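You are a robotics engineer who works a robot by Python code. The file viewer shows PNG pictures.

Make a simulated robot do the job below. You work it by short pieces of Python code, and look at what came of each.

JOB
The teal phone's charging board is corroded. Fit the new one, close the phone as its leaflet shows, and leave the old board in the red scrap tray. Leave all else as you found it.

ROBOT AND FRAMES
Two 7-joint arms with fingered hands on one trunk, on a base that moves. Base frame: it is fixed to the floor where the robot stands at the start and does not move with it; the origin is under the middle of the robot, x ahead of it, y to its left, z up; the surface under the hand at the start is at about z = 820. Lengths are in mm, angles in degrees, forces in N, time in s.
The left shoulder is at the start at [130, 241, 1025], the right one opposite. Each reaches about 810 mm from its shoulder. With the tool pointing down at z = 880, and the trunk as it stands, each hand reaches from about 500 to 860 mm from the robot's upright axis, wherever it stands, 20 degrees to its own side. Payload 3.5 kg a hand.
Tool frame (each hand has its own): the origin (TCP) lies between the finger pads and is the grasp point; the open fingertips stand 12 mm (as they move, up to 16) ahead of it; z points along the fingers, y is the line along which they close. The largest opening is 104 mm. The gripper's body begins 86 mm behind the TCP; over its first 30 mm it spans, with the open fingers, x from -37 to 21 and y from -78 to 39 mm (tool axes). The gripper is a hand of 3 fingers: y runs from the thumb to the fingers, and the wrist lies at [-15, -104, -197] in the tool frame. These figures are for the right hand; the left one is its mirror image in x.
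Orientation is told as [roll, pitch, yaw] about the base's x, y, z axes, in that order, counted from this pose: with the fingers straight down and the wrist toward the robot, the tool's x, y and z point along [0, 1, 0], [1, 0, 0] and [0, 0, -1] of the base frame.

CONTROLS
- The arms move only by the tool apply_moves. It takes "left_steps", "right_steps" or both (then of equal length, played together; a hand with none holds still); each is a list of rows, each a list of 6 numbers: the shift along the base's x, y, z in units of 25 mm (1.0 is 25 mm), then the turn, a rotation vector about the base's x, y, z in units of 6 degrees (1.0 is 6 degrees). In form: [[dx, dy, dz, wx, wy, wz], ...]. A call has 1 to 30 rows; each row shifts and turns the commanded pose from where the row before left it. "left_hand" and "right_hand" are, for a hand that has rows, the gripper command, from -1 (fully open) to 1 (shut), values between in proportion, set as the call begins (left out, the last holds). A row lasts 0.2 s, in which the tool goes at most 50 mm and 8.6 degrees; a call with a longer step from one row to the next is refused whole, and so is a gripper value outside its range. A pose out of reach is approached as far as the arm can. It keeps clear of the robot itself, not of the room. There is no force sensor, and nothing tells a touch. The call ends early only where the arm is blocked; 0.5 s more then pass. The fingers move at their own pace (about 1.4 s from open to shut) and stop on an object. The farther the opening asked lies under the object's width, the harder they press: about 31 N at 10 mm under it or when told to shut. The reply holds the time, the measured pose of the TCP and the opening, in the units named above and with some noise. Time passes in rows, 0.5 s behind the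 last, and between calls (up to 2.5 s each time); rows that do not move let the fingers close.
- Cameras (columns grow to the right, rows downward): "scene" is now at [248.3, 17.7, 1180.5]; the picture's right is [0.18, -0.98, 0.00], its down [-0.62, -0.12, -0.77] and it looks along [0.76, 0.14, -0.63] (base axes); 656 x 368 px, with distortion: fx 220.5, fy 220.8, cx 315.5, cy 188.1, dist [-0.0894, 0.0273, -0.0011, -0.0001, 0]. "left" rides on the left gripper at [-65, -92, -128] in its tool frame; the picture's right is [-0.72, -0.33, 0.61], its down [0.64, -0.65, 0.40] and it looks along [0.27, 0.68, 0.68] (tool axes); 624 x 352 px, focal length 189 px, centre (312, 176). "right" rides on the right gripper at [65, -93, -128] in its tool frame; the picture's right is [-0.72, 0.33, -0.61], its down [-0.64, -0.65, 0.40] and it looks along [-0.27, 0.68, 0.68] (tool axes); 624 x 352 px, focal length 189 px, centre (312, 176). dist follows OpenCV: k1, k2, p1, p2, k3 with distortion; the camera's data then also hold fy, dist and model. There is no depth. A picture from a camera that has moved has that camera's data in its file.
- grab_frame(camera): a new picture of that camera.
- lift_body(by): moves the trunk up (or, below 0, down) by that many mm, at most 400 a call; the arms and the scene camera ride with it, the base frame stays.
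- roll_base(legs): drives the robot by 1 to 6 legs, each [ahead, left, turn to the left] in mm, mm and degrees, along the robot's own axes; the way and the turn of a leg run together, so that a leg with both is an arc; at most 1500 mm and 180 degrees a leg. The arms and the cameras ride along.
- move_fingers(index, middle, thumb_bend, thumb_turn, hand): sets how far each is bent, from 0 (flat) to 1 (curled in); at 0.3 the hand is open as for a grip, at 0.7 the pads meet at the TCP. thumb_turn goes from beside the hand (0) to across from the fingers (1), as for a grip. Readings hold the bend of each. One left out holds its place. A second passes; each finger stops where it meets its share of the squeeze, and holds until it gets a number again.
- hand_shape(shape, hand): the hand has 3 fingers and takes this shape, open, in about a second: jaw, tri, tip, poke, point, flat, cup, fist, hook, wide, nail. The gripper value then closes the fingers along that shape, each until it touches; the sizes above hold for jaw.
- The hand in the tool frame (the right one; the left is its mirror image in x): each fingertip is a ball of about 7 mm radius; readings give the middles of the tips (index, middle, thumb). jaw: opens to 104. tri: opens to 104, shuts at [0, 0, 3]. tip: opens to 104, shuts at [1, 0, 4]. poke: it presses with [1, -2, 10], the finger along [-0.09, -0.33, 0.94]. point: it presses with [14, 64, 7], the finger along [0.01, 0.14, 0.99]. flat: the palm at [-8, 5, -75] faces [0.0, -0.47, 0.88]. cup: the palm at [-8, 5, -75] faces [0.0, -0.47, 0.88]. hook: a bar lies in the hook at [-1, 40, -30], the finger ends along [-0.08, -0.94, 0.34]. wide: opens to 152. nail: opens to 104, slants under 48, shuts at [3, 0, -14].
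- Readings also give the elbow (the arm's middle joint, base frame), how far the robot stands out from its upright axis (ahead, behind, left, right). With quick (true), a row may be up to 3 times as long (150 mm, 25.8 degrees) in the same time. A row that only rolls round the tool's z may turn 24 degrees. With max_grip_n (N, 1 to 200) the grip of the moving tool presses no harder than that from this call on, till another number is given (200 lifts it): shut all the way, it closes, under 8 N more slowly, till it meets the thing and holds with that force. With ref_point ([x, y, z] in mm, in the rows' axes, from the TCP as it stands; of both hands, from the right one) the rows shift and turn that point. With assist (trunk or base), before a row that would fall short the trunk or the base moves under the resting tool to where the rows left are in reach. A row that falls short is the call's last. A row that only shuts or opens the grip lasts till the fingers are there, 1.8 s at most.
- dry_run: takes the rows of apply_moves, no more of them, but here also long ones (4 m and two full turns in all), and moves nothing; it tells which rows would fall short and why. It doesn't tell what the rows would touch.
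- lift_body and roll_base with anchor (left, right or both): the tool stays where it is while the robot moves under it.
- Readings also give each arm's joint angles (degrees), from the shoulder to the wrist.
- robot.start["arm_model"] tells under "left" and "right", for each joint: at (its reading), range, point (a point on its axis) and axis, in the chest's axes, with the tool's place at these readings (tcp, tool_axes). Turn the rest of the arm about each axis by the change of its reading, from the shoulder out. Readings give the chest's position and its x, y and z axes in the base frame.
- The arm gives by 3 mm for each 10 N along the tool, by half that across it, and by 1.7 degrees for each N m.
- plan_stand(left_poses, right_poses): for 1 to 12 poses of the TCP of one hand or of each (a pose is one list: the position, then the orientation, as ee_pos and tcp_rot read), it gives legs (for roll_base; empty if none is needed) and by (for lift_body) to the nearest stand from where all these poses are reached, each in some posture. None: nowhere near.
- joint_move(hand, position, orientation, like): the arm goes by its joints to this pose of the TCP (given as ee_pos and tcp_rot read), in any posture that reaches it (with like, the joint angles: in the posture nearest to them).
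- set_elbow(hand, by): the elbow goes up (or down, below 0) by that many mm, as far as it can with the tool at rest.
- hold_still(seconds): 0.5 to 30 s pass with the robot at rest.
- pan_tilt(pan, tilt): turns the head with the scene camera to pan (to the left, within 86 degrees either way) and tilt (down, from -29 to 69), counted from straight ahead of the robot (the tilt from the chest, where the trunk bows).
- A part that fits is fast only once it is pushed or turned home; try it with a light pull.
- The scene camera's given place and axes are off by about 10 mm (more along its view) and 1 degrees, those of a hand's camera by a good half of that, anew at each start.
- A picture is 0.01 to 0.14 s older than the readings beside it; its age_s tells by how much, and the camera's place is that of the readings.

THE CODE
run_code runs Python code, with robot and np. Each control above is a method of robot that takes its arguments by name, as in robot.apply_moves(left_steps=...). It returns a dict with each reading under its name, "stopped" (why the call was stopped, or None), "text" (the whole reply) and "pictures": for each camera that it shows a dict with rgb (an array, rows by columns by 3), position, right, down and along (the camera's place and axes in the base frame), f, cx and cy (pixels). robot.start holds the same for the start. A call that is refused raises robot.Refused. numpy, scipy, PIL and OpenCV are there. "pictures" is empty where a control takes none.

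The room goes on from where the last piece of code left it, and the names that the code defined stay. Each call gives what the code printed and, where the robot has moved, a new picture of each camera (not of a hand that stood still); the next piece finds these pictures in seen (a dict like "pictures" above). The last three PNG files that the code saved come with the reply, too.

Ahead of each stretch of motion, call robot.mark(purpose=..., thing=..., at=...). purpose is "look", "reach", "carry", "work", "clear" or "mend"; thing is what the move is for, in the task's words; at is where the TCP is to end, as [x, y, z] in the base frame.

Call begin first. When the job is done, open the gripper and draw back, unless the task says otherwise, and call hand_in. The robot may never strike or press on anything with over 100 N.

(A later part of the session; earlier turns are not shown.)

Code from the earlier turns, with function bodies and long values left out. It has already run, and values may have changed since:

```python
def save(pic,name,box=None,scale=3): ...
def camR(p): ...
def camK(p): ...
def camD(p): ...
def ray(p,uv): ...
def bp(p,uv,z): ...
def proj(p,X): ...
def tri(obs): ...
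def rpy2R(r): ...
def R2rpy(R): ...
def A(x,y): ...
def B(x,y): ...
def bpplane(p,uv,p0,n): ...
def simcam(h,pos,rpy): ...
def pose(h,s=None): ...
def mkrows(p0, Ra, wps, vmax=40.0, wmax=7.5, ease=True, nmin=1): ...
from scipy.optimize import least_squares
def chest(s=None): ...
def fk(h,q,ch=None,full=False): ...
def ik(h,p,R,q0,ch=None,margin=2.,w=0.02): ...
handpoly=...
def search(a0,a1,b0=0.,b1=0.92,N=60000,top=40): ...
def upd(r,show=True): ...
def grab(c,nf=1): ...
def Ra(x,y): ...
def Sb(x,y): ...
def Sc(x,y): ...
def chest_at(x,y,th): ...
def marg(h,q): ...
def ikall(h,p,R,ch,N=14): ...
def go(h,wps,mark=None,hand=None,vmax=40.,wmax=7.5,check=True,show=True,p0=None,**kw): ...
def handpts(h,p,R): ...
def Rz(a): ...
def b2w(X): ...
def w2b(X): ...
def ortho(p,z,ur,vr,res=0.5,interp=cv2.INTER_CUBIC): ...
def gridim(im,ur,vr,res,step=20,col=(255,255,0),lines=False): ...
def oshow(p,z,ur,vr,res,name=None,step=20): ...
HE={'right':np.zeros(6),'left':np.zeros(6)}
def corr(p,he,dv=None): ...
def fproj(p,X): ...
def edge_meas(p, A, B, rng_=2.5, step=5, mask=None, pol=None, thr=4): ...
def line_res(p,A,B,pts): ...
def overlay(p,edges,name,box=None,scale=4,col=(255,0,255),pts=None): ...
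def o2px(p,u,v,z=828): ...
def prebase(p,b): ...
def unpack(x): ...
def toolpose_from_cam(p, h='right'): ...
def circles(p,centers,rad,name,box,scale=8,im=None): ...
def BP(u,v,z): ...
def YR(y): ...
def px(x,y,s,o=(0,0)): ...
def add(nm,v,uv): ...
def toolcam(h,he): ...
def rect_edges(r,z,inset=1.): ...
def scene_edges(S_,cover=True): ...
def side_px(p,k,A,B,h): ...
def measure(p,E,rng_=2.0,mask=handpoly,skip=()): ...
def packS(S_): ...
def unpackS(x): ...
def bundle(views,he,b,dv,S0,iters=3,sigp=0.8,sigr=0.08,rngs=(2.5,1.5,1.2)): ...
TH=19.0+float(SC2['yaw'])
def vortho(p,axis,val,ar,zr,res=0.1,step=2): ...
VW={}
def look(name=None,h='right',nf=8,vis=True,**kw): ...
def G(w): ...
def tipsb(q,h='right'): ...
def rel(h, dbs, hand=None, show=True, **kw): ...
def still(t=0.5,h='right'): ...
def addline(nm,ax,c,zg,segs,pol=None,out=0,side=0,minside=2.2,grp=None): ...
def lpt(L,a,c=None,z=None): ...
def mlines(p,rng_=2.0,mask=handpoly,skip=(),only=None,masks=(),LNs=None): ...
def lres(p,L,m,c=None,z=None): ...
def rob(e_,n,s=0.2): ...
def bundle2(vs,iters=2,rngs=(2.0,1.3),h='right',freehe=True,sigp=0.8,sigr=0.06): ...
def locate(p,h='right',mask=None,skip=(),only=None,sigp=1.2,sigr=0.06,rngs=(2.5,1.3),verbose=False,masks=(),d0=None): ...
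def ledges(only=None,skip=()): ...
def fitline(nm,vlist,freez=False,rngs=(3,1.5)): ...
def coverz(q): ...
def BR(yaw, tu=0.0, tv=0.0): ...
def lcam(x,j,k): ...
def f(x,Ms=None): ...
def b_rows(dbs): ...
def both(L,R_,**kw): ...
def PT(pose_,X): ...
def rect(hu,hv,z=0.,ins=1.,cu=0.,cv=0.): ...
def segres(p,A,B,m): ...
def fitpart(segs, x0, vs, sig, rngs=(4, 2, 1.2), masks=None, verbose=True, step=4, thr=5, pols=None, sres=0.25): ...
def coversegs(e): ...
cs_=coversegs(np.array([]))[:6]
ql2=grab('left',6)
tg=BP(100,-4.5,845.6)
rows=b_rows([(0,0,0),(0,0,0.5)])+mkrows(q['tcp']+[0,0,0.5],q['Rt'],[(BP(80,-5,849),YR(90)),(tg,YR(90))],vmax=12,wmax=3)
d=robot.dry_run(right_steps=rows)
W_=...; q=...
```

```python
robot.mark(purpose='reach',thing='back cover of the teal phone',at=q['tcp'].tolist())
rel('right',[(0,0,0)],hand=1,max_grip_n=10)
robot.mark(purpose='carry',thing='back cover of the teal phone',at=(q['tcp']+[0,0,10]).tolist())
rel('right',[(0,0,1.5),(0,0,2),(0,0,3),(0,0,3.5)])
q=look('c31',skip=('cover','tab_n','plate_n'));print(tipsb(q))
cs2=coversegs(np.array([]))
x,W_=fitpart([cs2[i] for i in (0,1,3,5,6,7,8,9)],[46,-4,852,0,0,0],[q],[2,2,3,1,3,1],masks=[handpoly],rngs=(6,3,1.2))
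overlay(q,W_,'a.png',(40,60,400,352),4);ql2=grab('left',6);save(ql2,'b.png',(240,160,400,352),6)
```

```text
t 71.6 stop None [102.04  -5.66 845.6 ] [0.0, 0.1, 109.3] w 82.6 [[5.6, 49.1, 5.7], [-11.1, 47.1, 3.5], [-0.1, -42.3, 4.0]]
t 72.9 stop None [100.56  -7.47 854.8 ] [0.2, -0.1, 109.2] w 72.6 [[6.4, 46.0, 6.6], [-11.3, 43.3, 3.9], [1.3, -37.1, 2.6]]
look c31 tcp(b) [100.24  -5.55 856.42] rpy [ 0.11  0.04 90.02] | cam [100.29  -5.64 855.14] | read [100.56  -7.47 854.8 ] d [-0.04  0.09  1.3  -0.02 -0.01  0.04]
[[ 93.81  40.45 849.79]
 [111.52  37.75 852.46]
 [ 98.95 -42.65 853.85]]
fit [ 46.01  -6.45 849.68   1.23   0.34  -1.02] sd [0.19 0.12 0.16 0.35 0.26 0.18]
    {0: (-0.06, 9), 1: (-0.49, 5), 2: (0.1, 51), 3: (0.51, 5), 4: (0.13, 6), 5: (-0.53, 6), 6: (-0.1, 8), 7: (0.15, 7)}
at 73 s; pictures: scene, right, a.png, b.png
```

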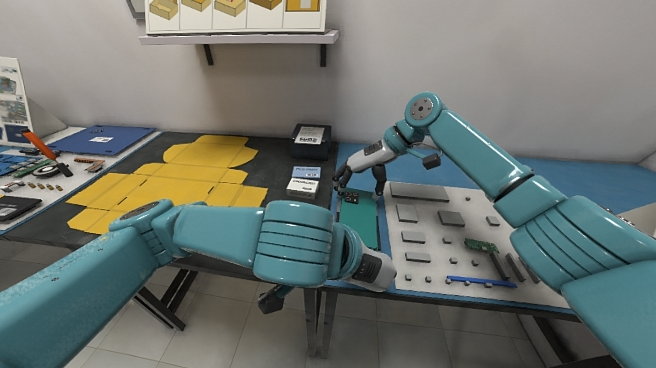

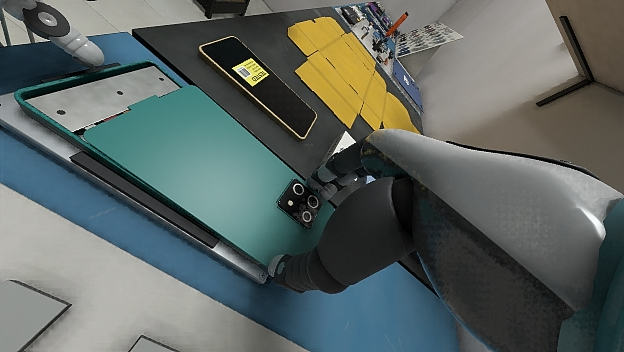

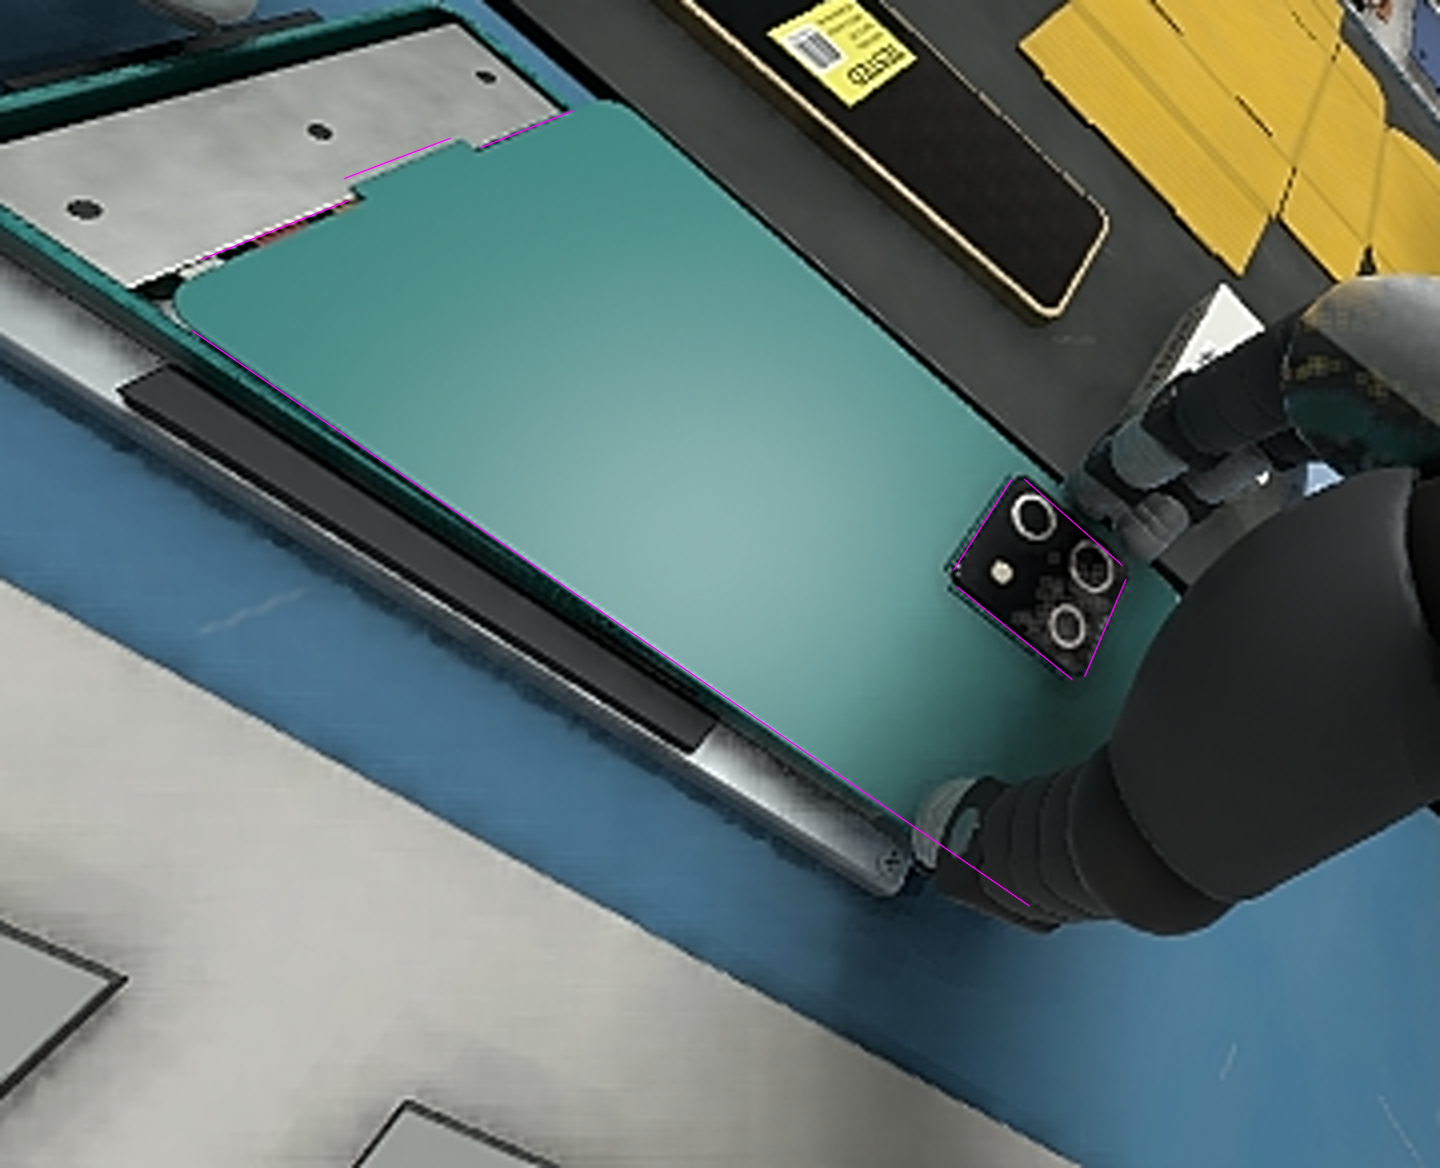

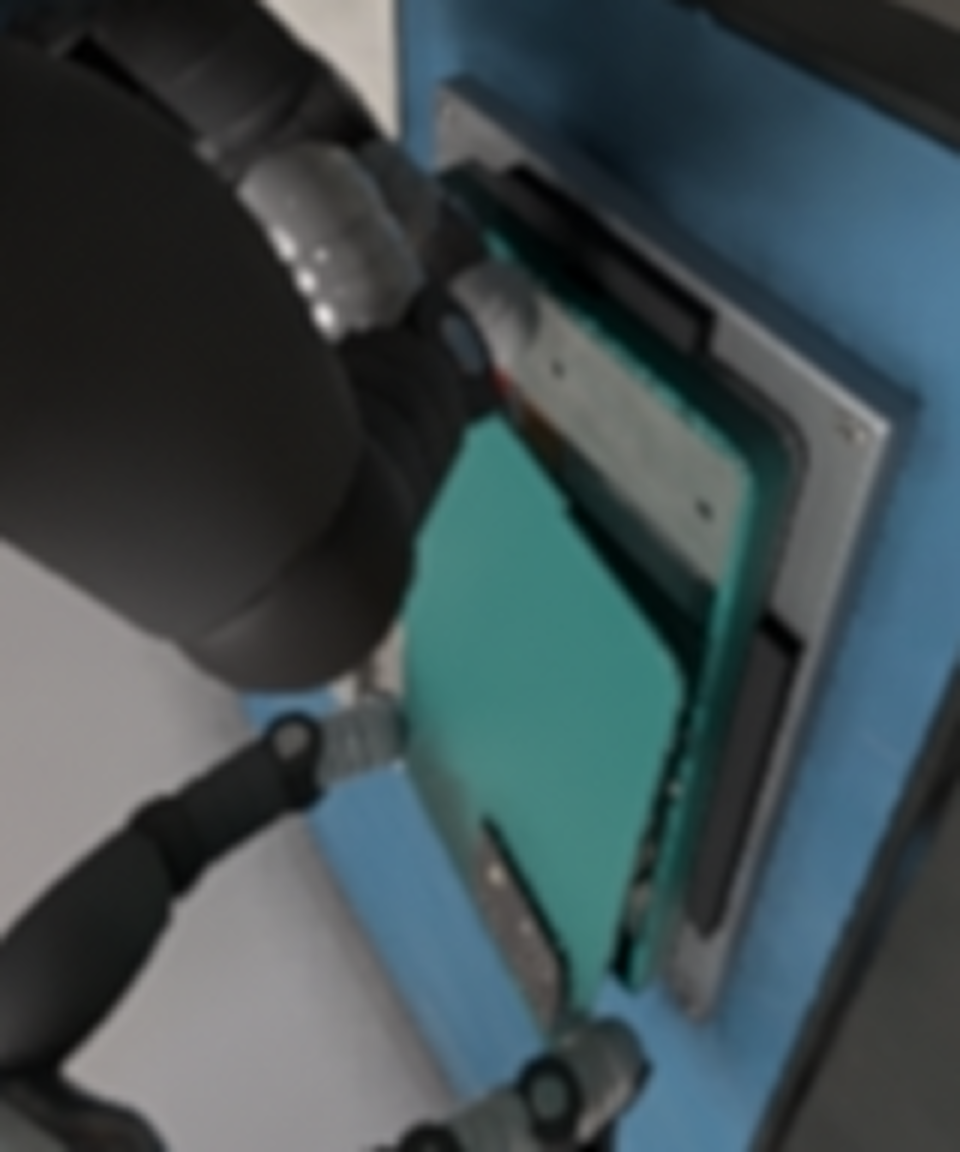

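```python
def tool_pt(qobs,qhand,uv,xplane):
    # ray from another camera meets plane x_tool = xplane of the hand
    n_=qhand['Rt'][:,0];X=bpplane(qobs,uv,qhand['tcp']+n_*xplane,n_);return qhand['Rt'].T@(X-qhand['tcp'])
l7=VW['l7'];c21=VW['c21']
print('PIP',tool_pt(l7,c21,px(305,928,7,(270,160)),14.5),'DIP',tool_pt(l7,c21,px(520,797,7,(270,160)),13.5),'tip',tool_pt(l7,c21,px(600,725,7,(270,160)),6))
l10=VW['l10'];c31=VW['c31']
print('thumb IP',tool_pt(l10,c31,px(293,737,6,(240,160)),8),'tip',tool_pt(l10,c31,px(378,732,6,(240,160)),0),'end',tool_pt(l10,c31,px(408,728,6,(240,160)),0),'MCP',tool_pt(l10,c31,px(160,830,6,(240,160)),3))
tc=toolcam('right',HE['right']);th_=dict(tcp=np.zeros(3),Rt=np.eye(3))
print('thumb pin own cam c7',tool_pt(tc,th_,px(473,922,6,(200,120)),8.5),'open',tool_pt(tc,th_,px(678,915,5,(140,100)),8.5))
robot.mark(purpose='mend',thing='back cover of the teal phone',at=BP(100,-5,850).tolist())
rel('right',[(0,0,-2.0,-1.2,0,0)]*3)
q=look('c32',skip=('cover','tab_n','plate_n'),nf=3);ql2=grab('left',6);save(ql2,'b.png',(240,160,400,352),6)
```

```text
PIP [ 14.5   43.84 -36.48] DIP [ 13.5   45.7  -11.62] tip [ 6.   41.94  4.43]
thumb IP [  8.   -46.77 -15.49] tip [ -0.   -39.6    4.35] end [  0.   -36.09  11.14] MCP [  3.   -48.21 -50.39]
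thumb pin own cam c7 [  8.5  -48.57 -16.62] open [  8.5  -53.82 -17.75]
t 74.0 stop None [101.95  -5.31 849.7 ] [0.0, 3.5, 109.2] w 71.9 [[5.0, 45.8, 5.7], [-11.3, 43.3, 3.9], [1.3, -37.1, 2.6]]
look c32 tcp(b) [100.49  -5.43 849.2 ] rpy [ 0.03  3.43 89.96] | cam [ 99.99  -4.97 849.9 ] | read [101.95  -5.31 849.7 ] d [ 0.74 -0.33 -0.72  0.02  0.04  0.01]
at 74 s; pictures: scene, right, b.png
```

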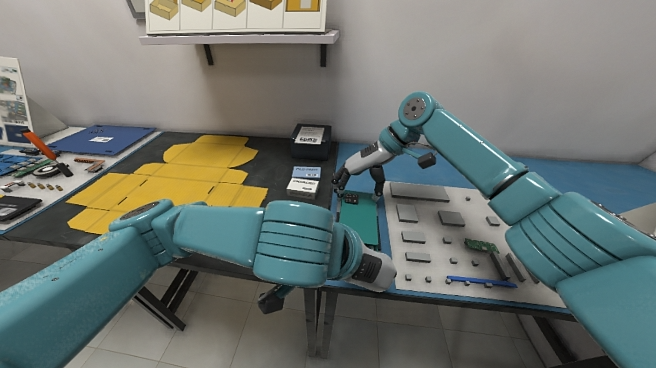

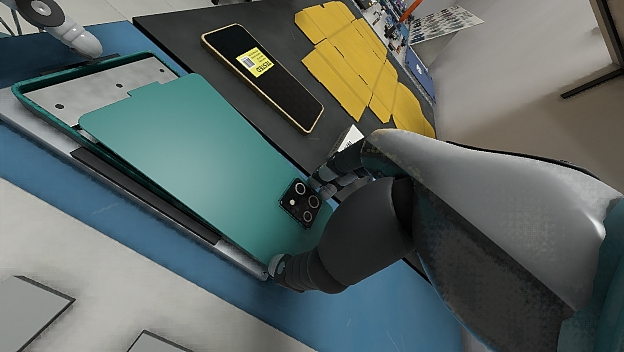

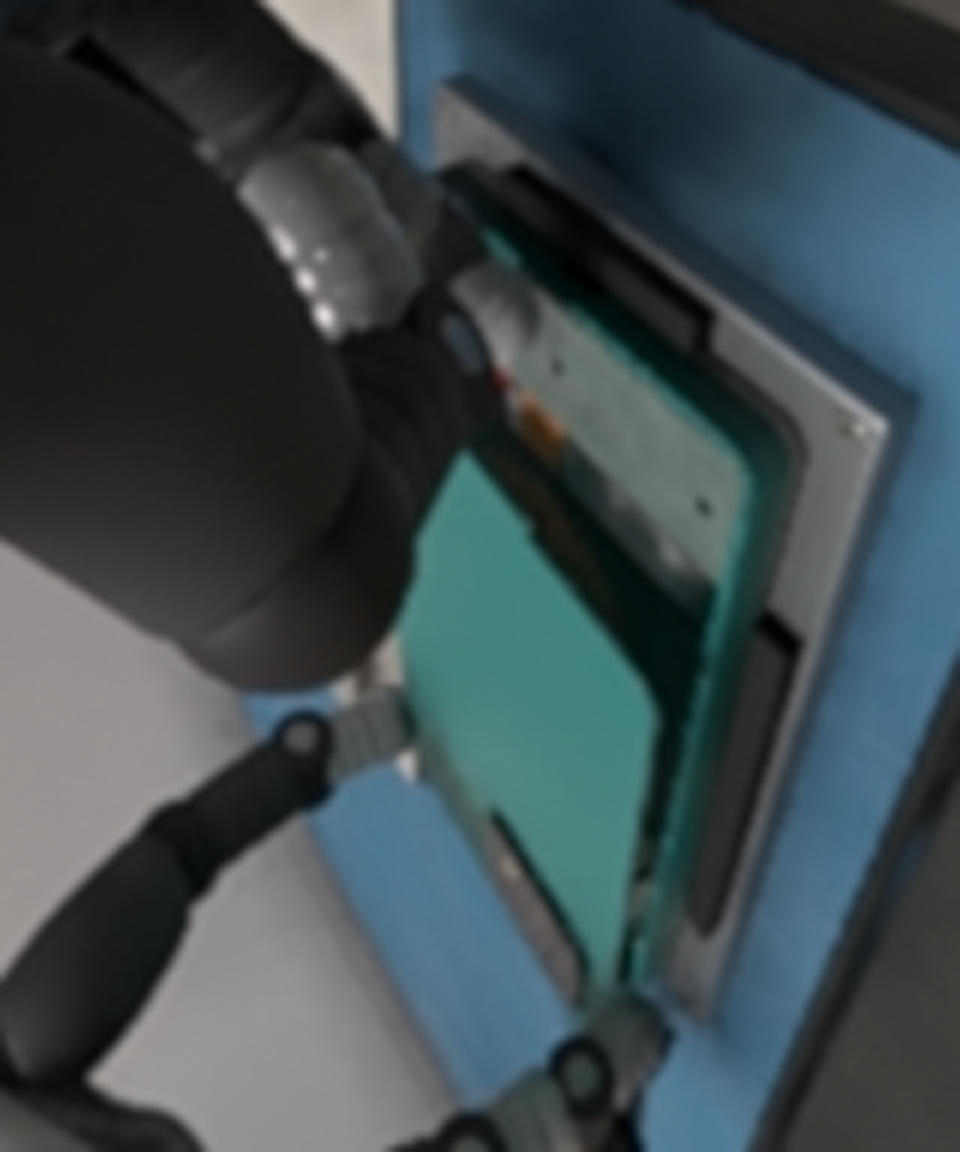

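```python
robot.mark(purpose='mend',thing='back cover of the teal phone',at=BP(100,-5,851).tolist())
rel('right',[(0,0,0.7,-0.8,0,0)]*3)
q=look('c33',skip=('cover','tab_n','plate_n'),nf=3);ql2=grab('left',4);save(ql2,'a.png',(240,160,400,352),5)
rel('right',[(0,0,0)]*2,hand=G(100))
q=look('c34',skip=('cover','tab_n','plate_n'))
x,W_=fitpart([cs2[i] for i in (0,1,3,5,6,7,8,9)],[46,-4,842.6,0,0,0],[q],[5,4,.3,.05,.05,2],masks=[handpoly],rngs=(7,4,2,1.2))
overlay(q,W_,'b.png',(40,40,400,352),4);
```

```text
t 75.0 stop None [102.32  -6.07 852.  ] [0.0, 6.0, 109.2] w 70.4 [[5.2, 44.5, 5.0], [-11.3, 43.3, 3.9], [0.4, -36.8, 3.6]]
look c33 tcp(b) [100.67  -4.49 850.44] rpy [ 0.01  5.94 89.89] | cam [101.96  -5.3  850.11] | read [102.32  -6.07 852.  ] d [-1.31  0.25  0.32  0.03  0.06  0.03]
t 76.7 stop None [100.41  -6.68 852.2 ] [0.0, 6.1, 109.3] w 97.6 [[6.3, 56.5, 3.8], [-11.3, 56.3, 3.9], [0.7, -58.1, 2.2]]
look c34 tcp(b) [100.41  -5.28 852.17] rpy [ 0.01  6.21 90.07] | cam [100.22  -6.87 851.3 ] | read [100.41  -6.68 852.2 ] d [-0.32  1.62  0.91 -0.03 -0.01  0.02]
fit [ 44.54  -7.01 842.41  -0.02  -0.01  -2.22] sd [0.08 0.09 0.13 0.05 0.05 0.11]
    {0: (-0.12, 9), 1: (0.29, 5), 2: (-0.03, 55), 3: (-0.01, 6), 4: (-0.19, 6), 5: (0.25, 6), 6: (-0.76, 8), 7: (0.15, 6)}
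at 77 s; pictures: scene, right, a.png, b.png
```

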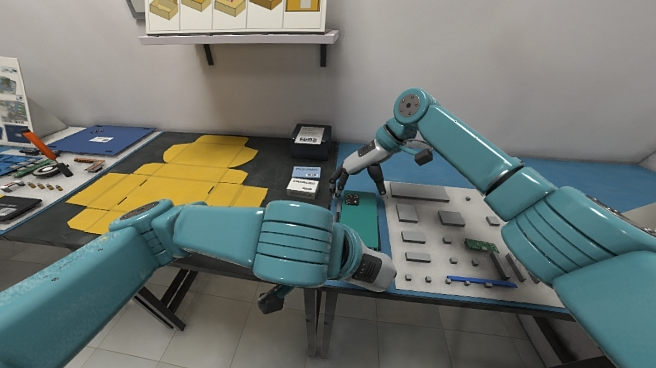

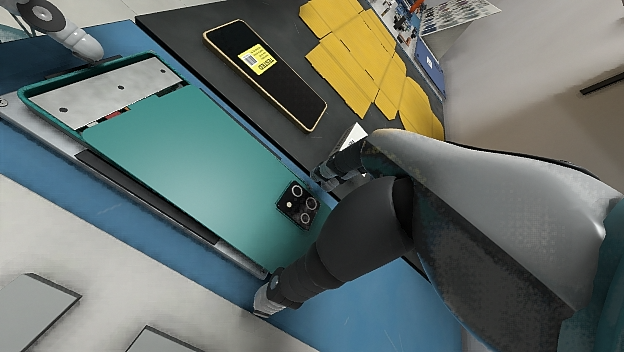

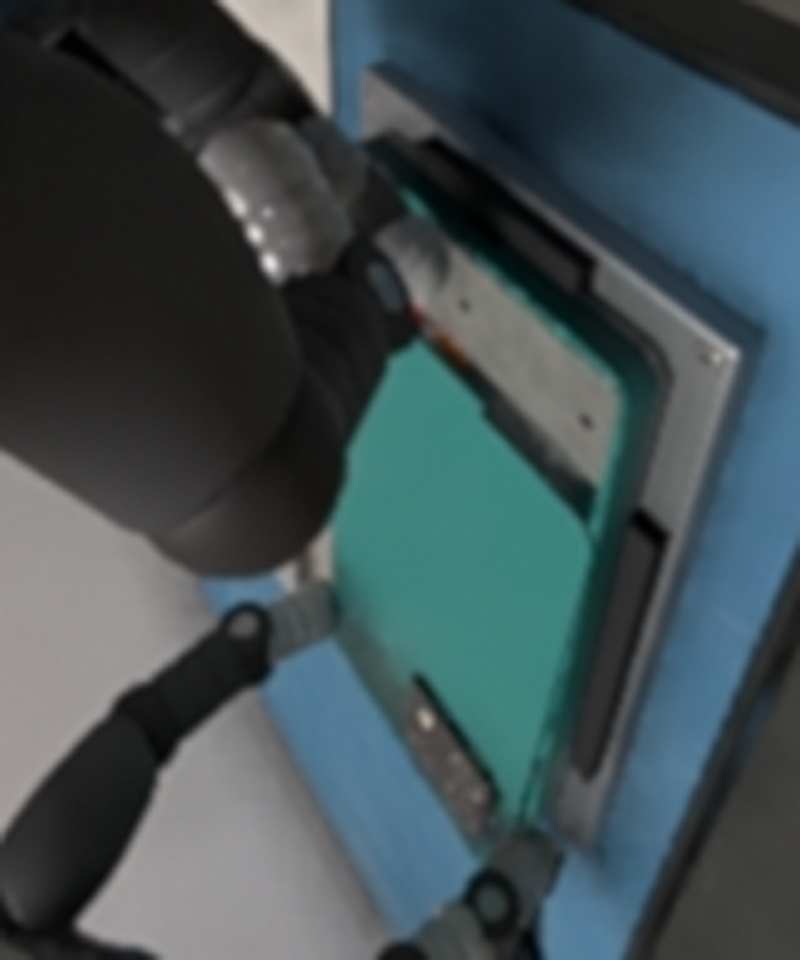

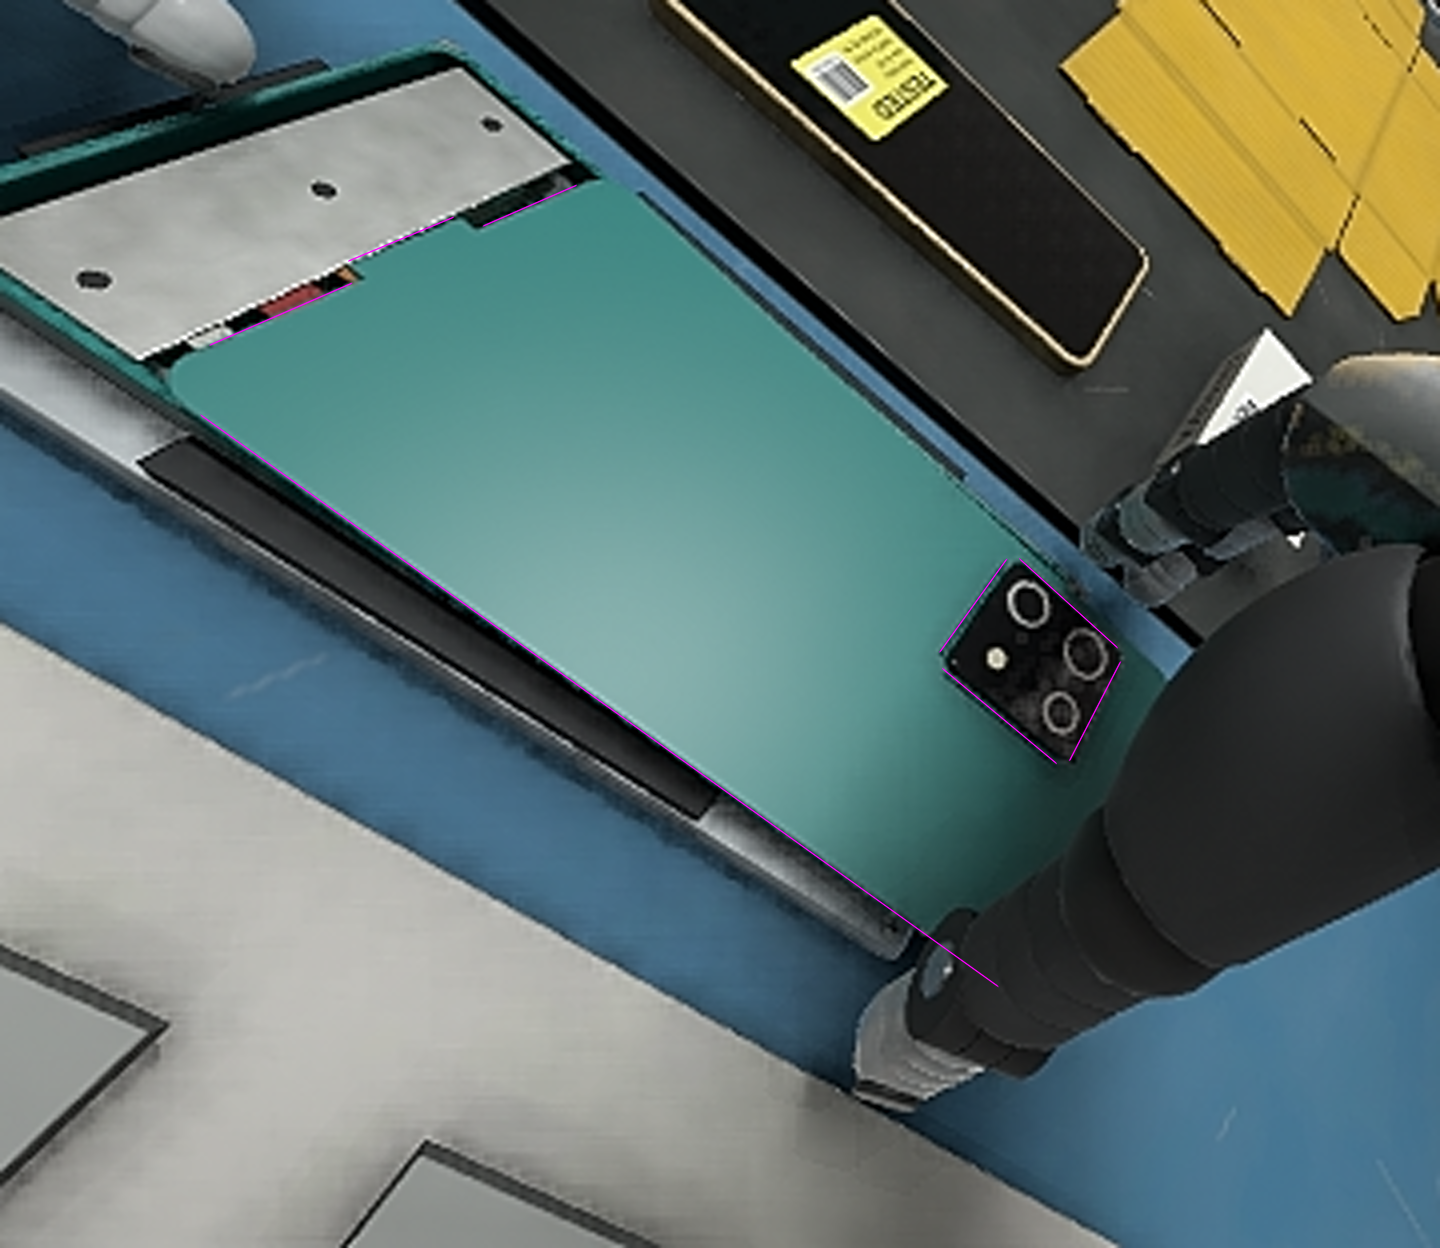

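```python
tg=BP(105.5,-10.3,841.7)
r=go('right',[(tg,YR(87.8))],mark=('reach','back cover of the teal phone'),p0=(q['tcp'],q['Rt']),vmax=4,wmax=2.5,show=False)
q=look('c35',skip=('cover','tab_n','plate_n'));print(tipsb(q))
x,W_=fitpart([cs2[i] for i in (0,1,3,5,6,7,8,9)],x,[q],[2,2,.3,.05,.05,1],masks=[handpoly],rngs=(3,1.2))
```

```text
look c35 tcp(b) [105.49 -10.14 842.17] rpy [-0.04 -0.16 87.71] | cam [106.02 -10.53 841.39] | read [107.54 -10.55 841.  ] d [-0.54  0.25  0.85 -0.04 -0.01  0.06]
[[101.51  45.37 837.92]
 [119.03  45.67 838.44]
 [102.47 -68.16 839.81]]
fit [ 44.48  -6.81 842.6   -0.03  -0.02  -1.84] sd [0.07 0.08 0.11 0.05 0.05 0.08]
    {0: (-0.94, 10), 1: (-0.01, 5), 2: (0.02, 62), 3: (0.08, 7), 4: (-0.01, 6), 5: (0.86, 5), 6: (-0.11, 9), 7: (0.23, 3)}
at 78 s; pictures: scene, right
```

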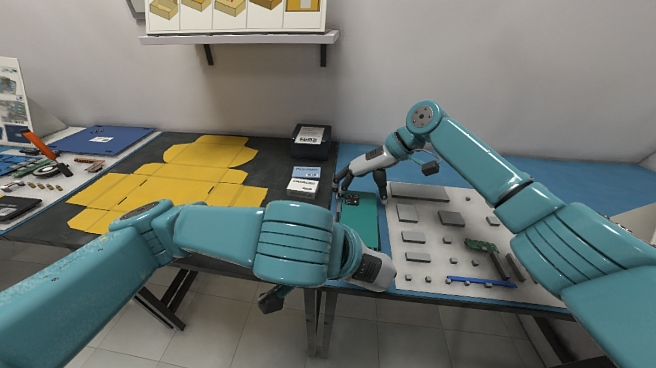

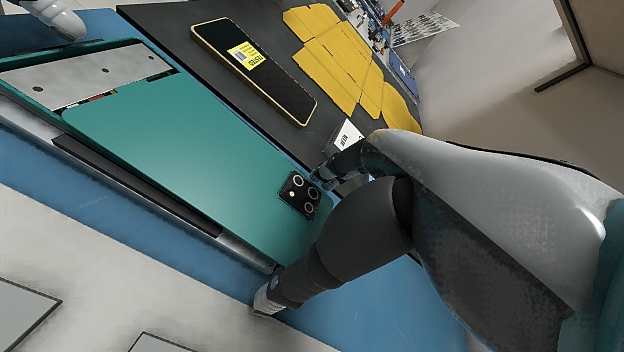

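```python
robot.mark(purpose='reach',thing='back cover of the teal phone',at=BP(106,-10.1,840.6).tolist())
rel('right',[(0.7,0,-1.6,1.2,0,0)])
rel('right',[(0,0,0)],hand=1,max_grip_n=14)
robot.mark(purpose='carry',thing='back cover of the teal phone',at=BP(106,-10.1,851).tolist())
rel('right',[(0,0,2),(0,0,4),(0,0,4)])
q=look('c36',skip=('cover','tab_n','plate_n'),nf=4);print(tipsb(q))
x,W_=fitpart([cs2[i] for i in (0,1,3,5,6,7,8,9)],[44.5,-6.8,852.5,0,0,-2],[q],[2,2,3,2,3,1],masks=[handpoly],rngs=(6,3,1.2))
overlay(q,W_,'a.png',(20,40,400,352),4);ql2=grab('left',4);save(ql2,'b.png',(240,160,400,352),6)
```

```text
t 78.4 stop None [107.47 -10.73 839.4 ] [0.2, -1.0, 106.9] w 97.6 [[6.2, 55.3, 4.4], [-11.3, 56.3, 3.9], [0.7, -58.1, 2.2]]
t 79.7 stop None [107.   -10.57 838.4 ] [0.3, -1.2, 106.9] w 82.8 [[6.2, 55.3, 4.4], [-10.6, 43.6, 4.1], [-0.4, -47.3, 3.1]]
t 80.7 stop None [106.9  -10.85 848.2 ] [0.4, -1.3, 106.9] w 73.8 [[6.3, 48.5, 5.0], [-10.9, 40.4, 3.6], [0.3, -39.5, 2.9]]
look c36 tcp(b) [103.99  -9.4  850.49] rpy [ 0.26 -1.05 87.67] | cam [104.45  -9.39 849.88] | read [106.9  -10.85 848.2 ] d [-0.45 -0.12  0.64 -0.03 -0.03  0.03]
[[ 99.66  39.4  846.4 ]
 [116.52  30.59 847.58]
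 [102.08 -48.79 846.86]]
fit [ 45.21  -3.3  850.23   1.35   0.06  -1.02] sd [0.17 0.11 0.16 0.26 0.23 0.15]
    {0: (-0.01, 9), 1: (-0.02, 5), 2: (-0.07, 60), 3: (1.15, 1), 4: (0.05, 5), 5: (-0.67, 2), 6: (0.3, 8), 7: (-0.24, 3)}
at 81 s; pictures: scene, right, a.png, b.png
```

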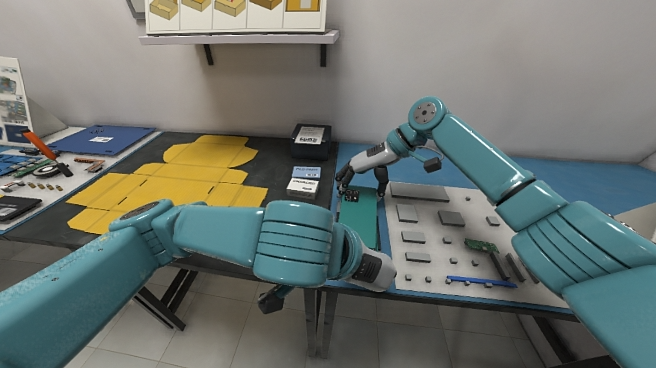

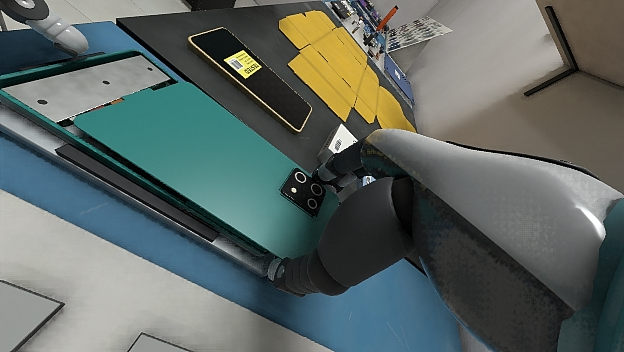

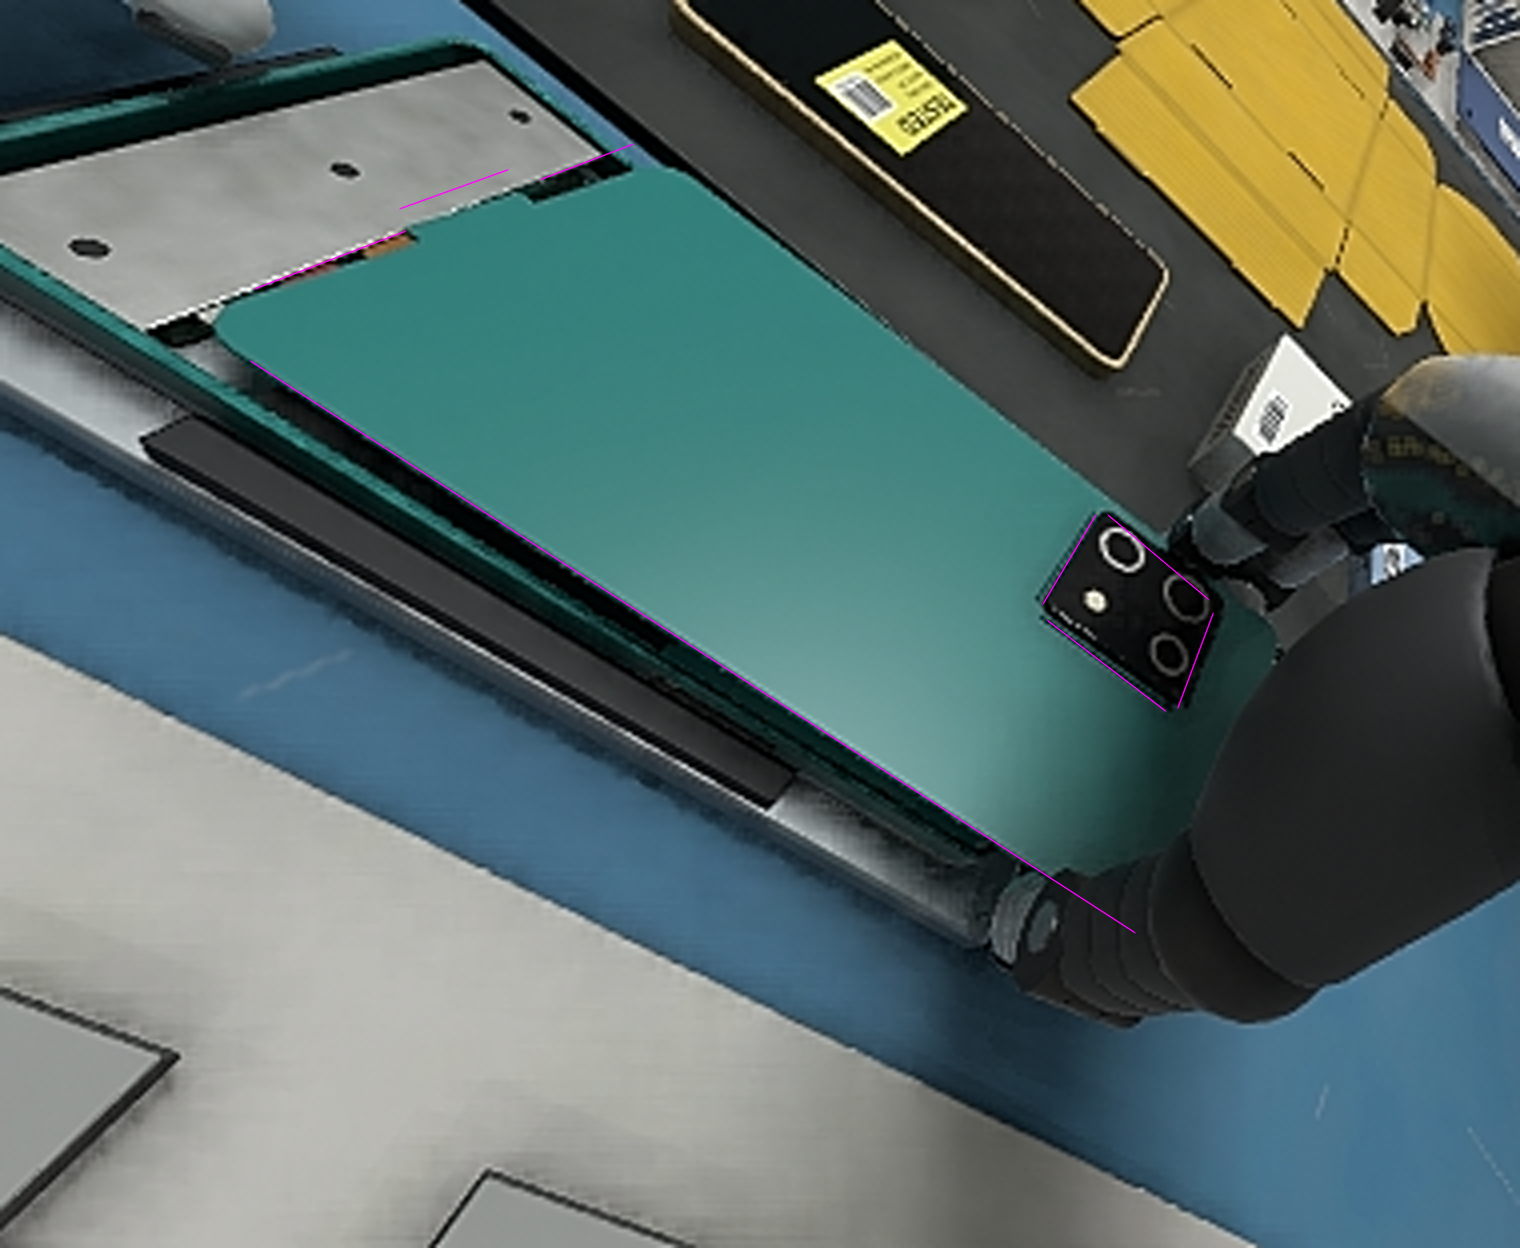

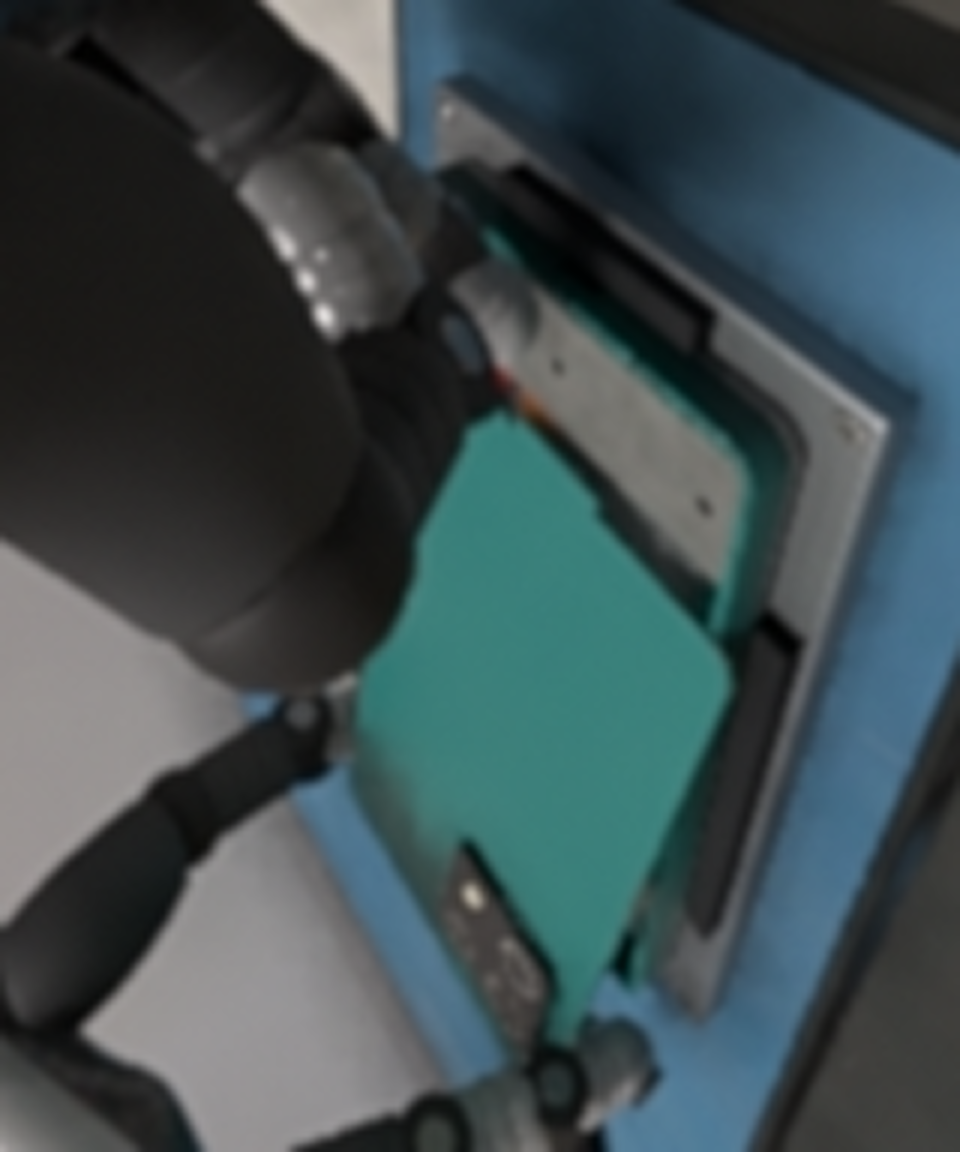

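```python
ql=dict(VW['l10']);ql['rgb']=np.asarray(ql2['rgb'],np.float32);q=VW['c36']
def fitpts(obs_,x0,sig):
    x0=np.array(x0,float)
    def f(x): return np.concatenate([(x-x0)/np.array(sig)]+[(fproj(c,PT(x,np.array(X,float)))[0]-uv)/0.6 for c,X,uv in obs_])
    s=least_squares(f,x0);print('pts',s.x,np.sqrt(np.mean(s.fun[6:]**2)));return s.x
fl=(49.2-10.46,6+4.66,2.4)
x=fitpts([(q,(-83.65,-9.7,0),px(420,238,4,(20,40))),(q,(-83.65,9.7,0),px(533,204,4,(20,40))),(q,fl,px(1094,601,4,(20,40))),(ql,fl,px(472,893,6,(240,160))),(ql,(-83.65,9.7,0),px(597,517,6,(240,160))),(q,(-81.5,-37.2,0),px(216,318,4,(20,40))),(q,(-81.5,37.2,0),px(668,168,4,(20,40))),(ql,(-81.5,37.2,0),px(732,675,6,(240,160)))],[45,-3,850,0,-5,-5],[10,10,10,10,10,10])
x,W_=fitpart(cs2,x,[q],[1,1,1,1,1,1],masks=[handpoly],rngs=(2,1.2))
overlay(q,W_,'a.png',(20,40,400,352),4);overlay(ql,W_,'b.png',(240,160,400,352),6)
for X in [(-83,-35,0),(-83,35,0),(60,-39.4,0),(55,39.4,0),(72,39.4,0),(83,0,0)]:
    Xw=PT(x,np.array(X,float))[0];print(X,w2b(Xw),'tool',q['Rt'].T@(Xw-q['tcp']))
still()
```

```text
pts [ 42.02  -4.8  852.47  -0.12  -6.7   -4.28] 1.2665007182331942
fit [ 41.95  -4.63 852.7   -0.6   -6.74  -4.32] sd [0.13 0.14 0.16 0.19 0.16 0.16]
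    {0: (-0.72, 8), 1: (0.13, 5), 3: (0.05, 50), 4: (-0.29, 35), 5: (0.99, 6), 6: (-0.03, 5), 7: (0.03, 4), 8: (0.02, 9), 9: (0.26, 3)}
(-83, -35, 0) [-42.93 -33.32 843.32] tool [145.79 -30.01   7.27]
(-83, 35, 0) [-37.57  36.47 842.6 ] tool [143.27  39.92   9.26]
(60, -39.4, 0) [ 98.35 -48.4  860.15] tool [  4.1  -39.02 -10.37]
(55, 39.4, 0) [ 99.43  30.54 858.75] tool [ 6.22 39.86 -7.51]
(72, 39.4, 0) [116.26  29.26 860.75] tool [-10.64  39.31  -9.59]
(83, 0, 0) [124.14 -10.84 862.45] tool [-20.13  -0.4  -12.06]
t 81.2 [106.93 -10.76 848.2 ] [0.3, -1.3, 106.9] w 73.7 [[6.3, 48.5, 5.0], [-10.9, 40.4, 3.6], [0.3, -39.5, 2.9]] [0.36, 0.44, 0.45, 0.99]
at 81 s; pictures: scene, a.png, b.png
```

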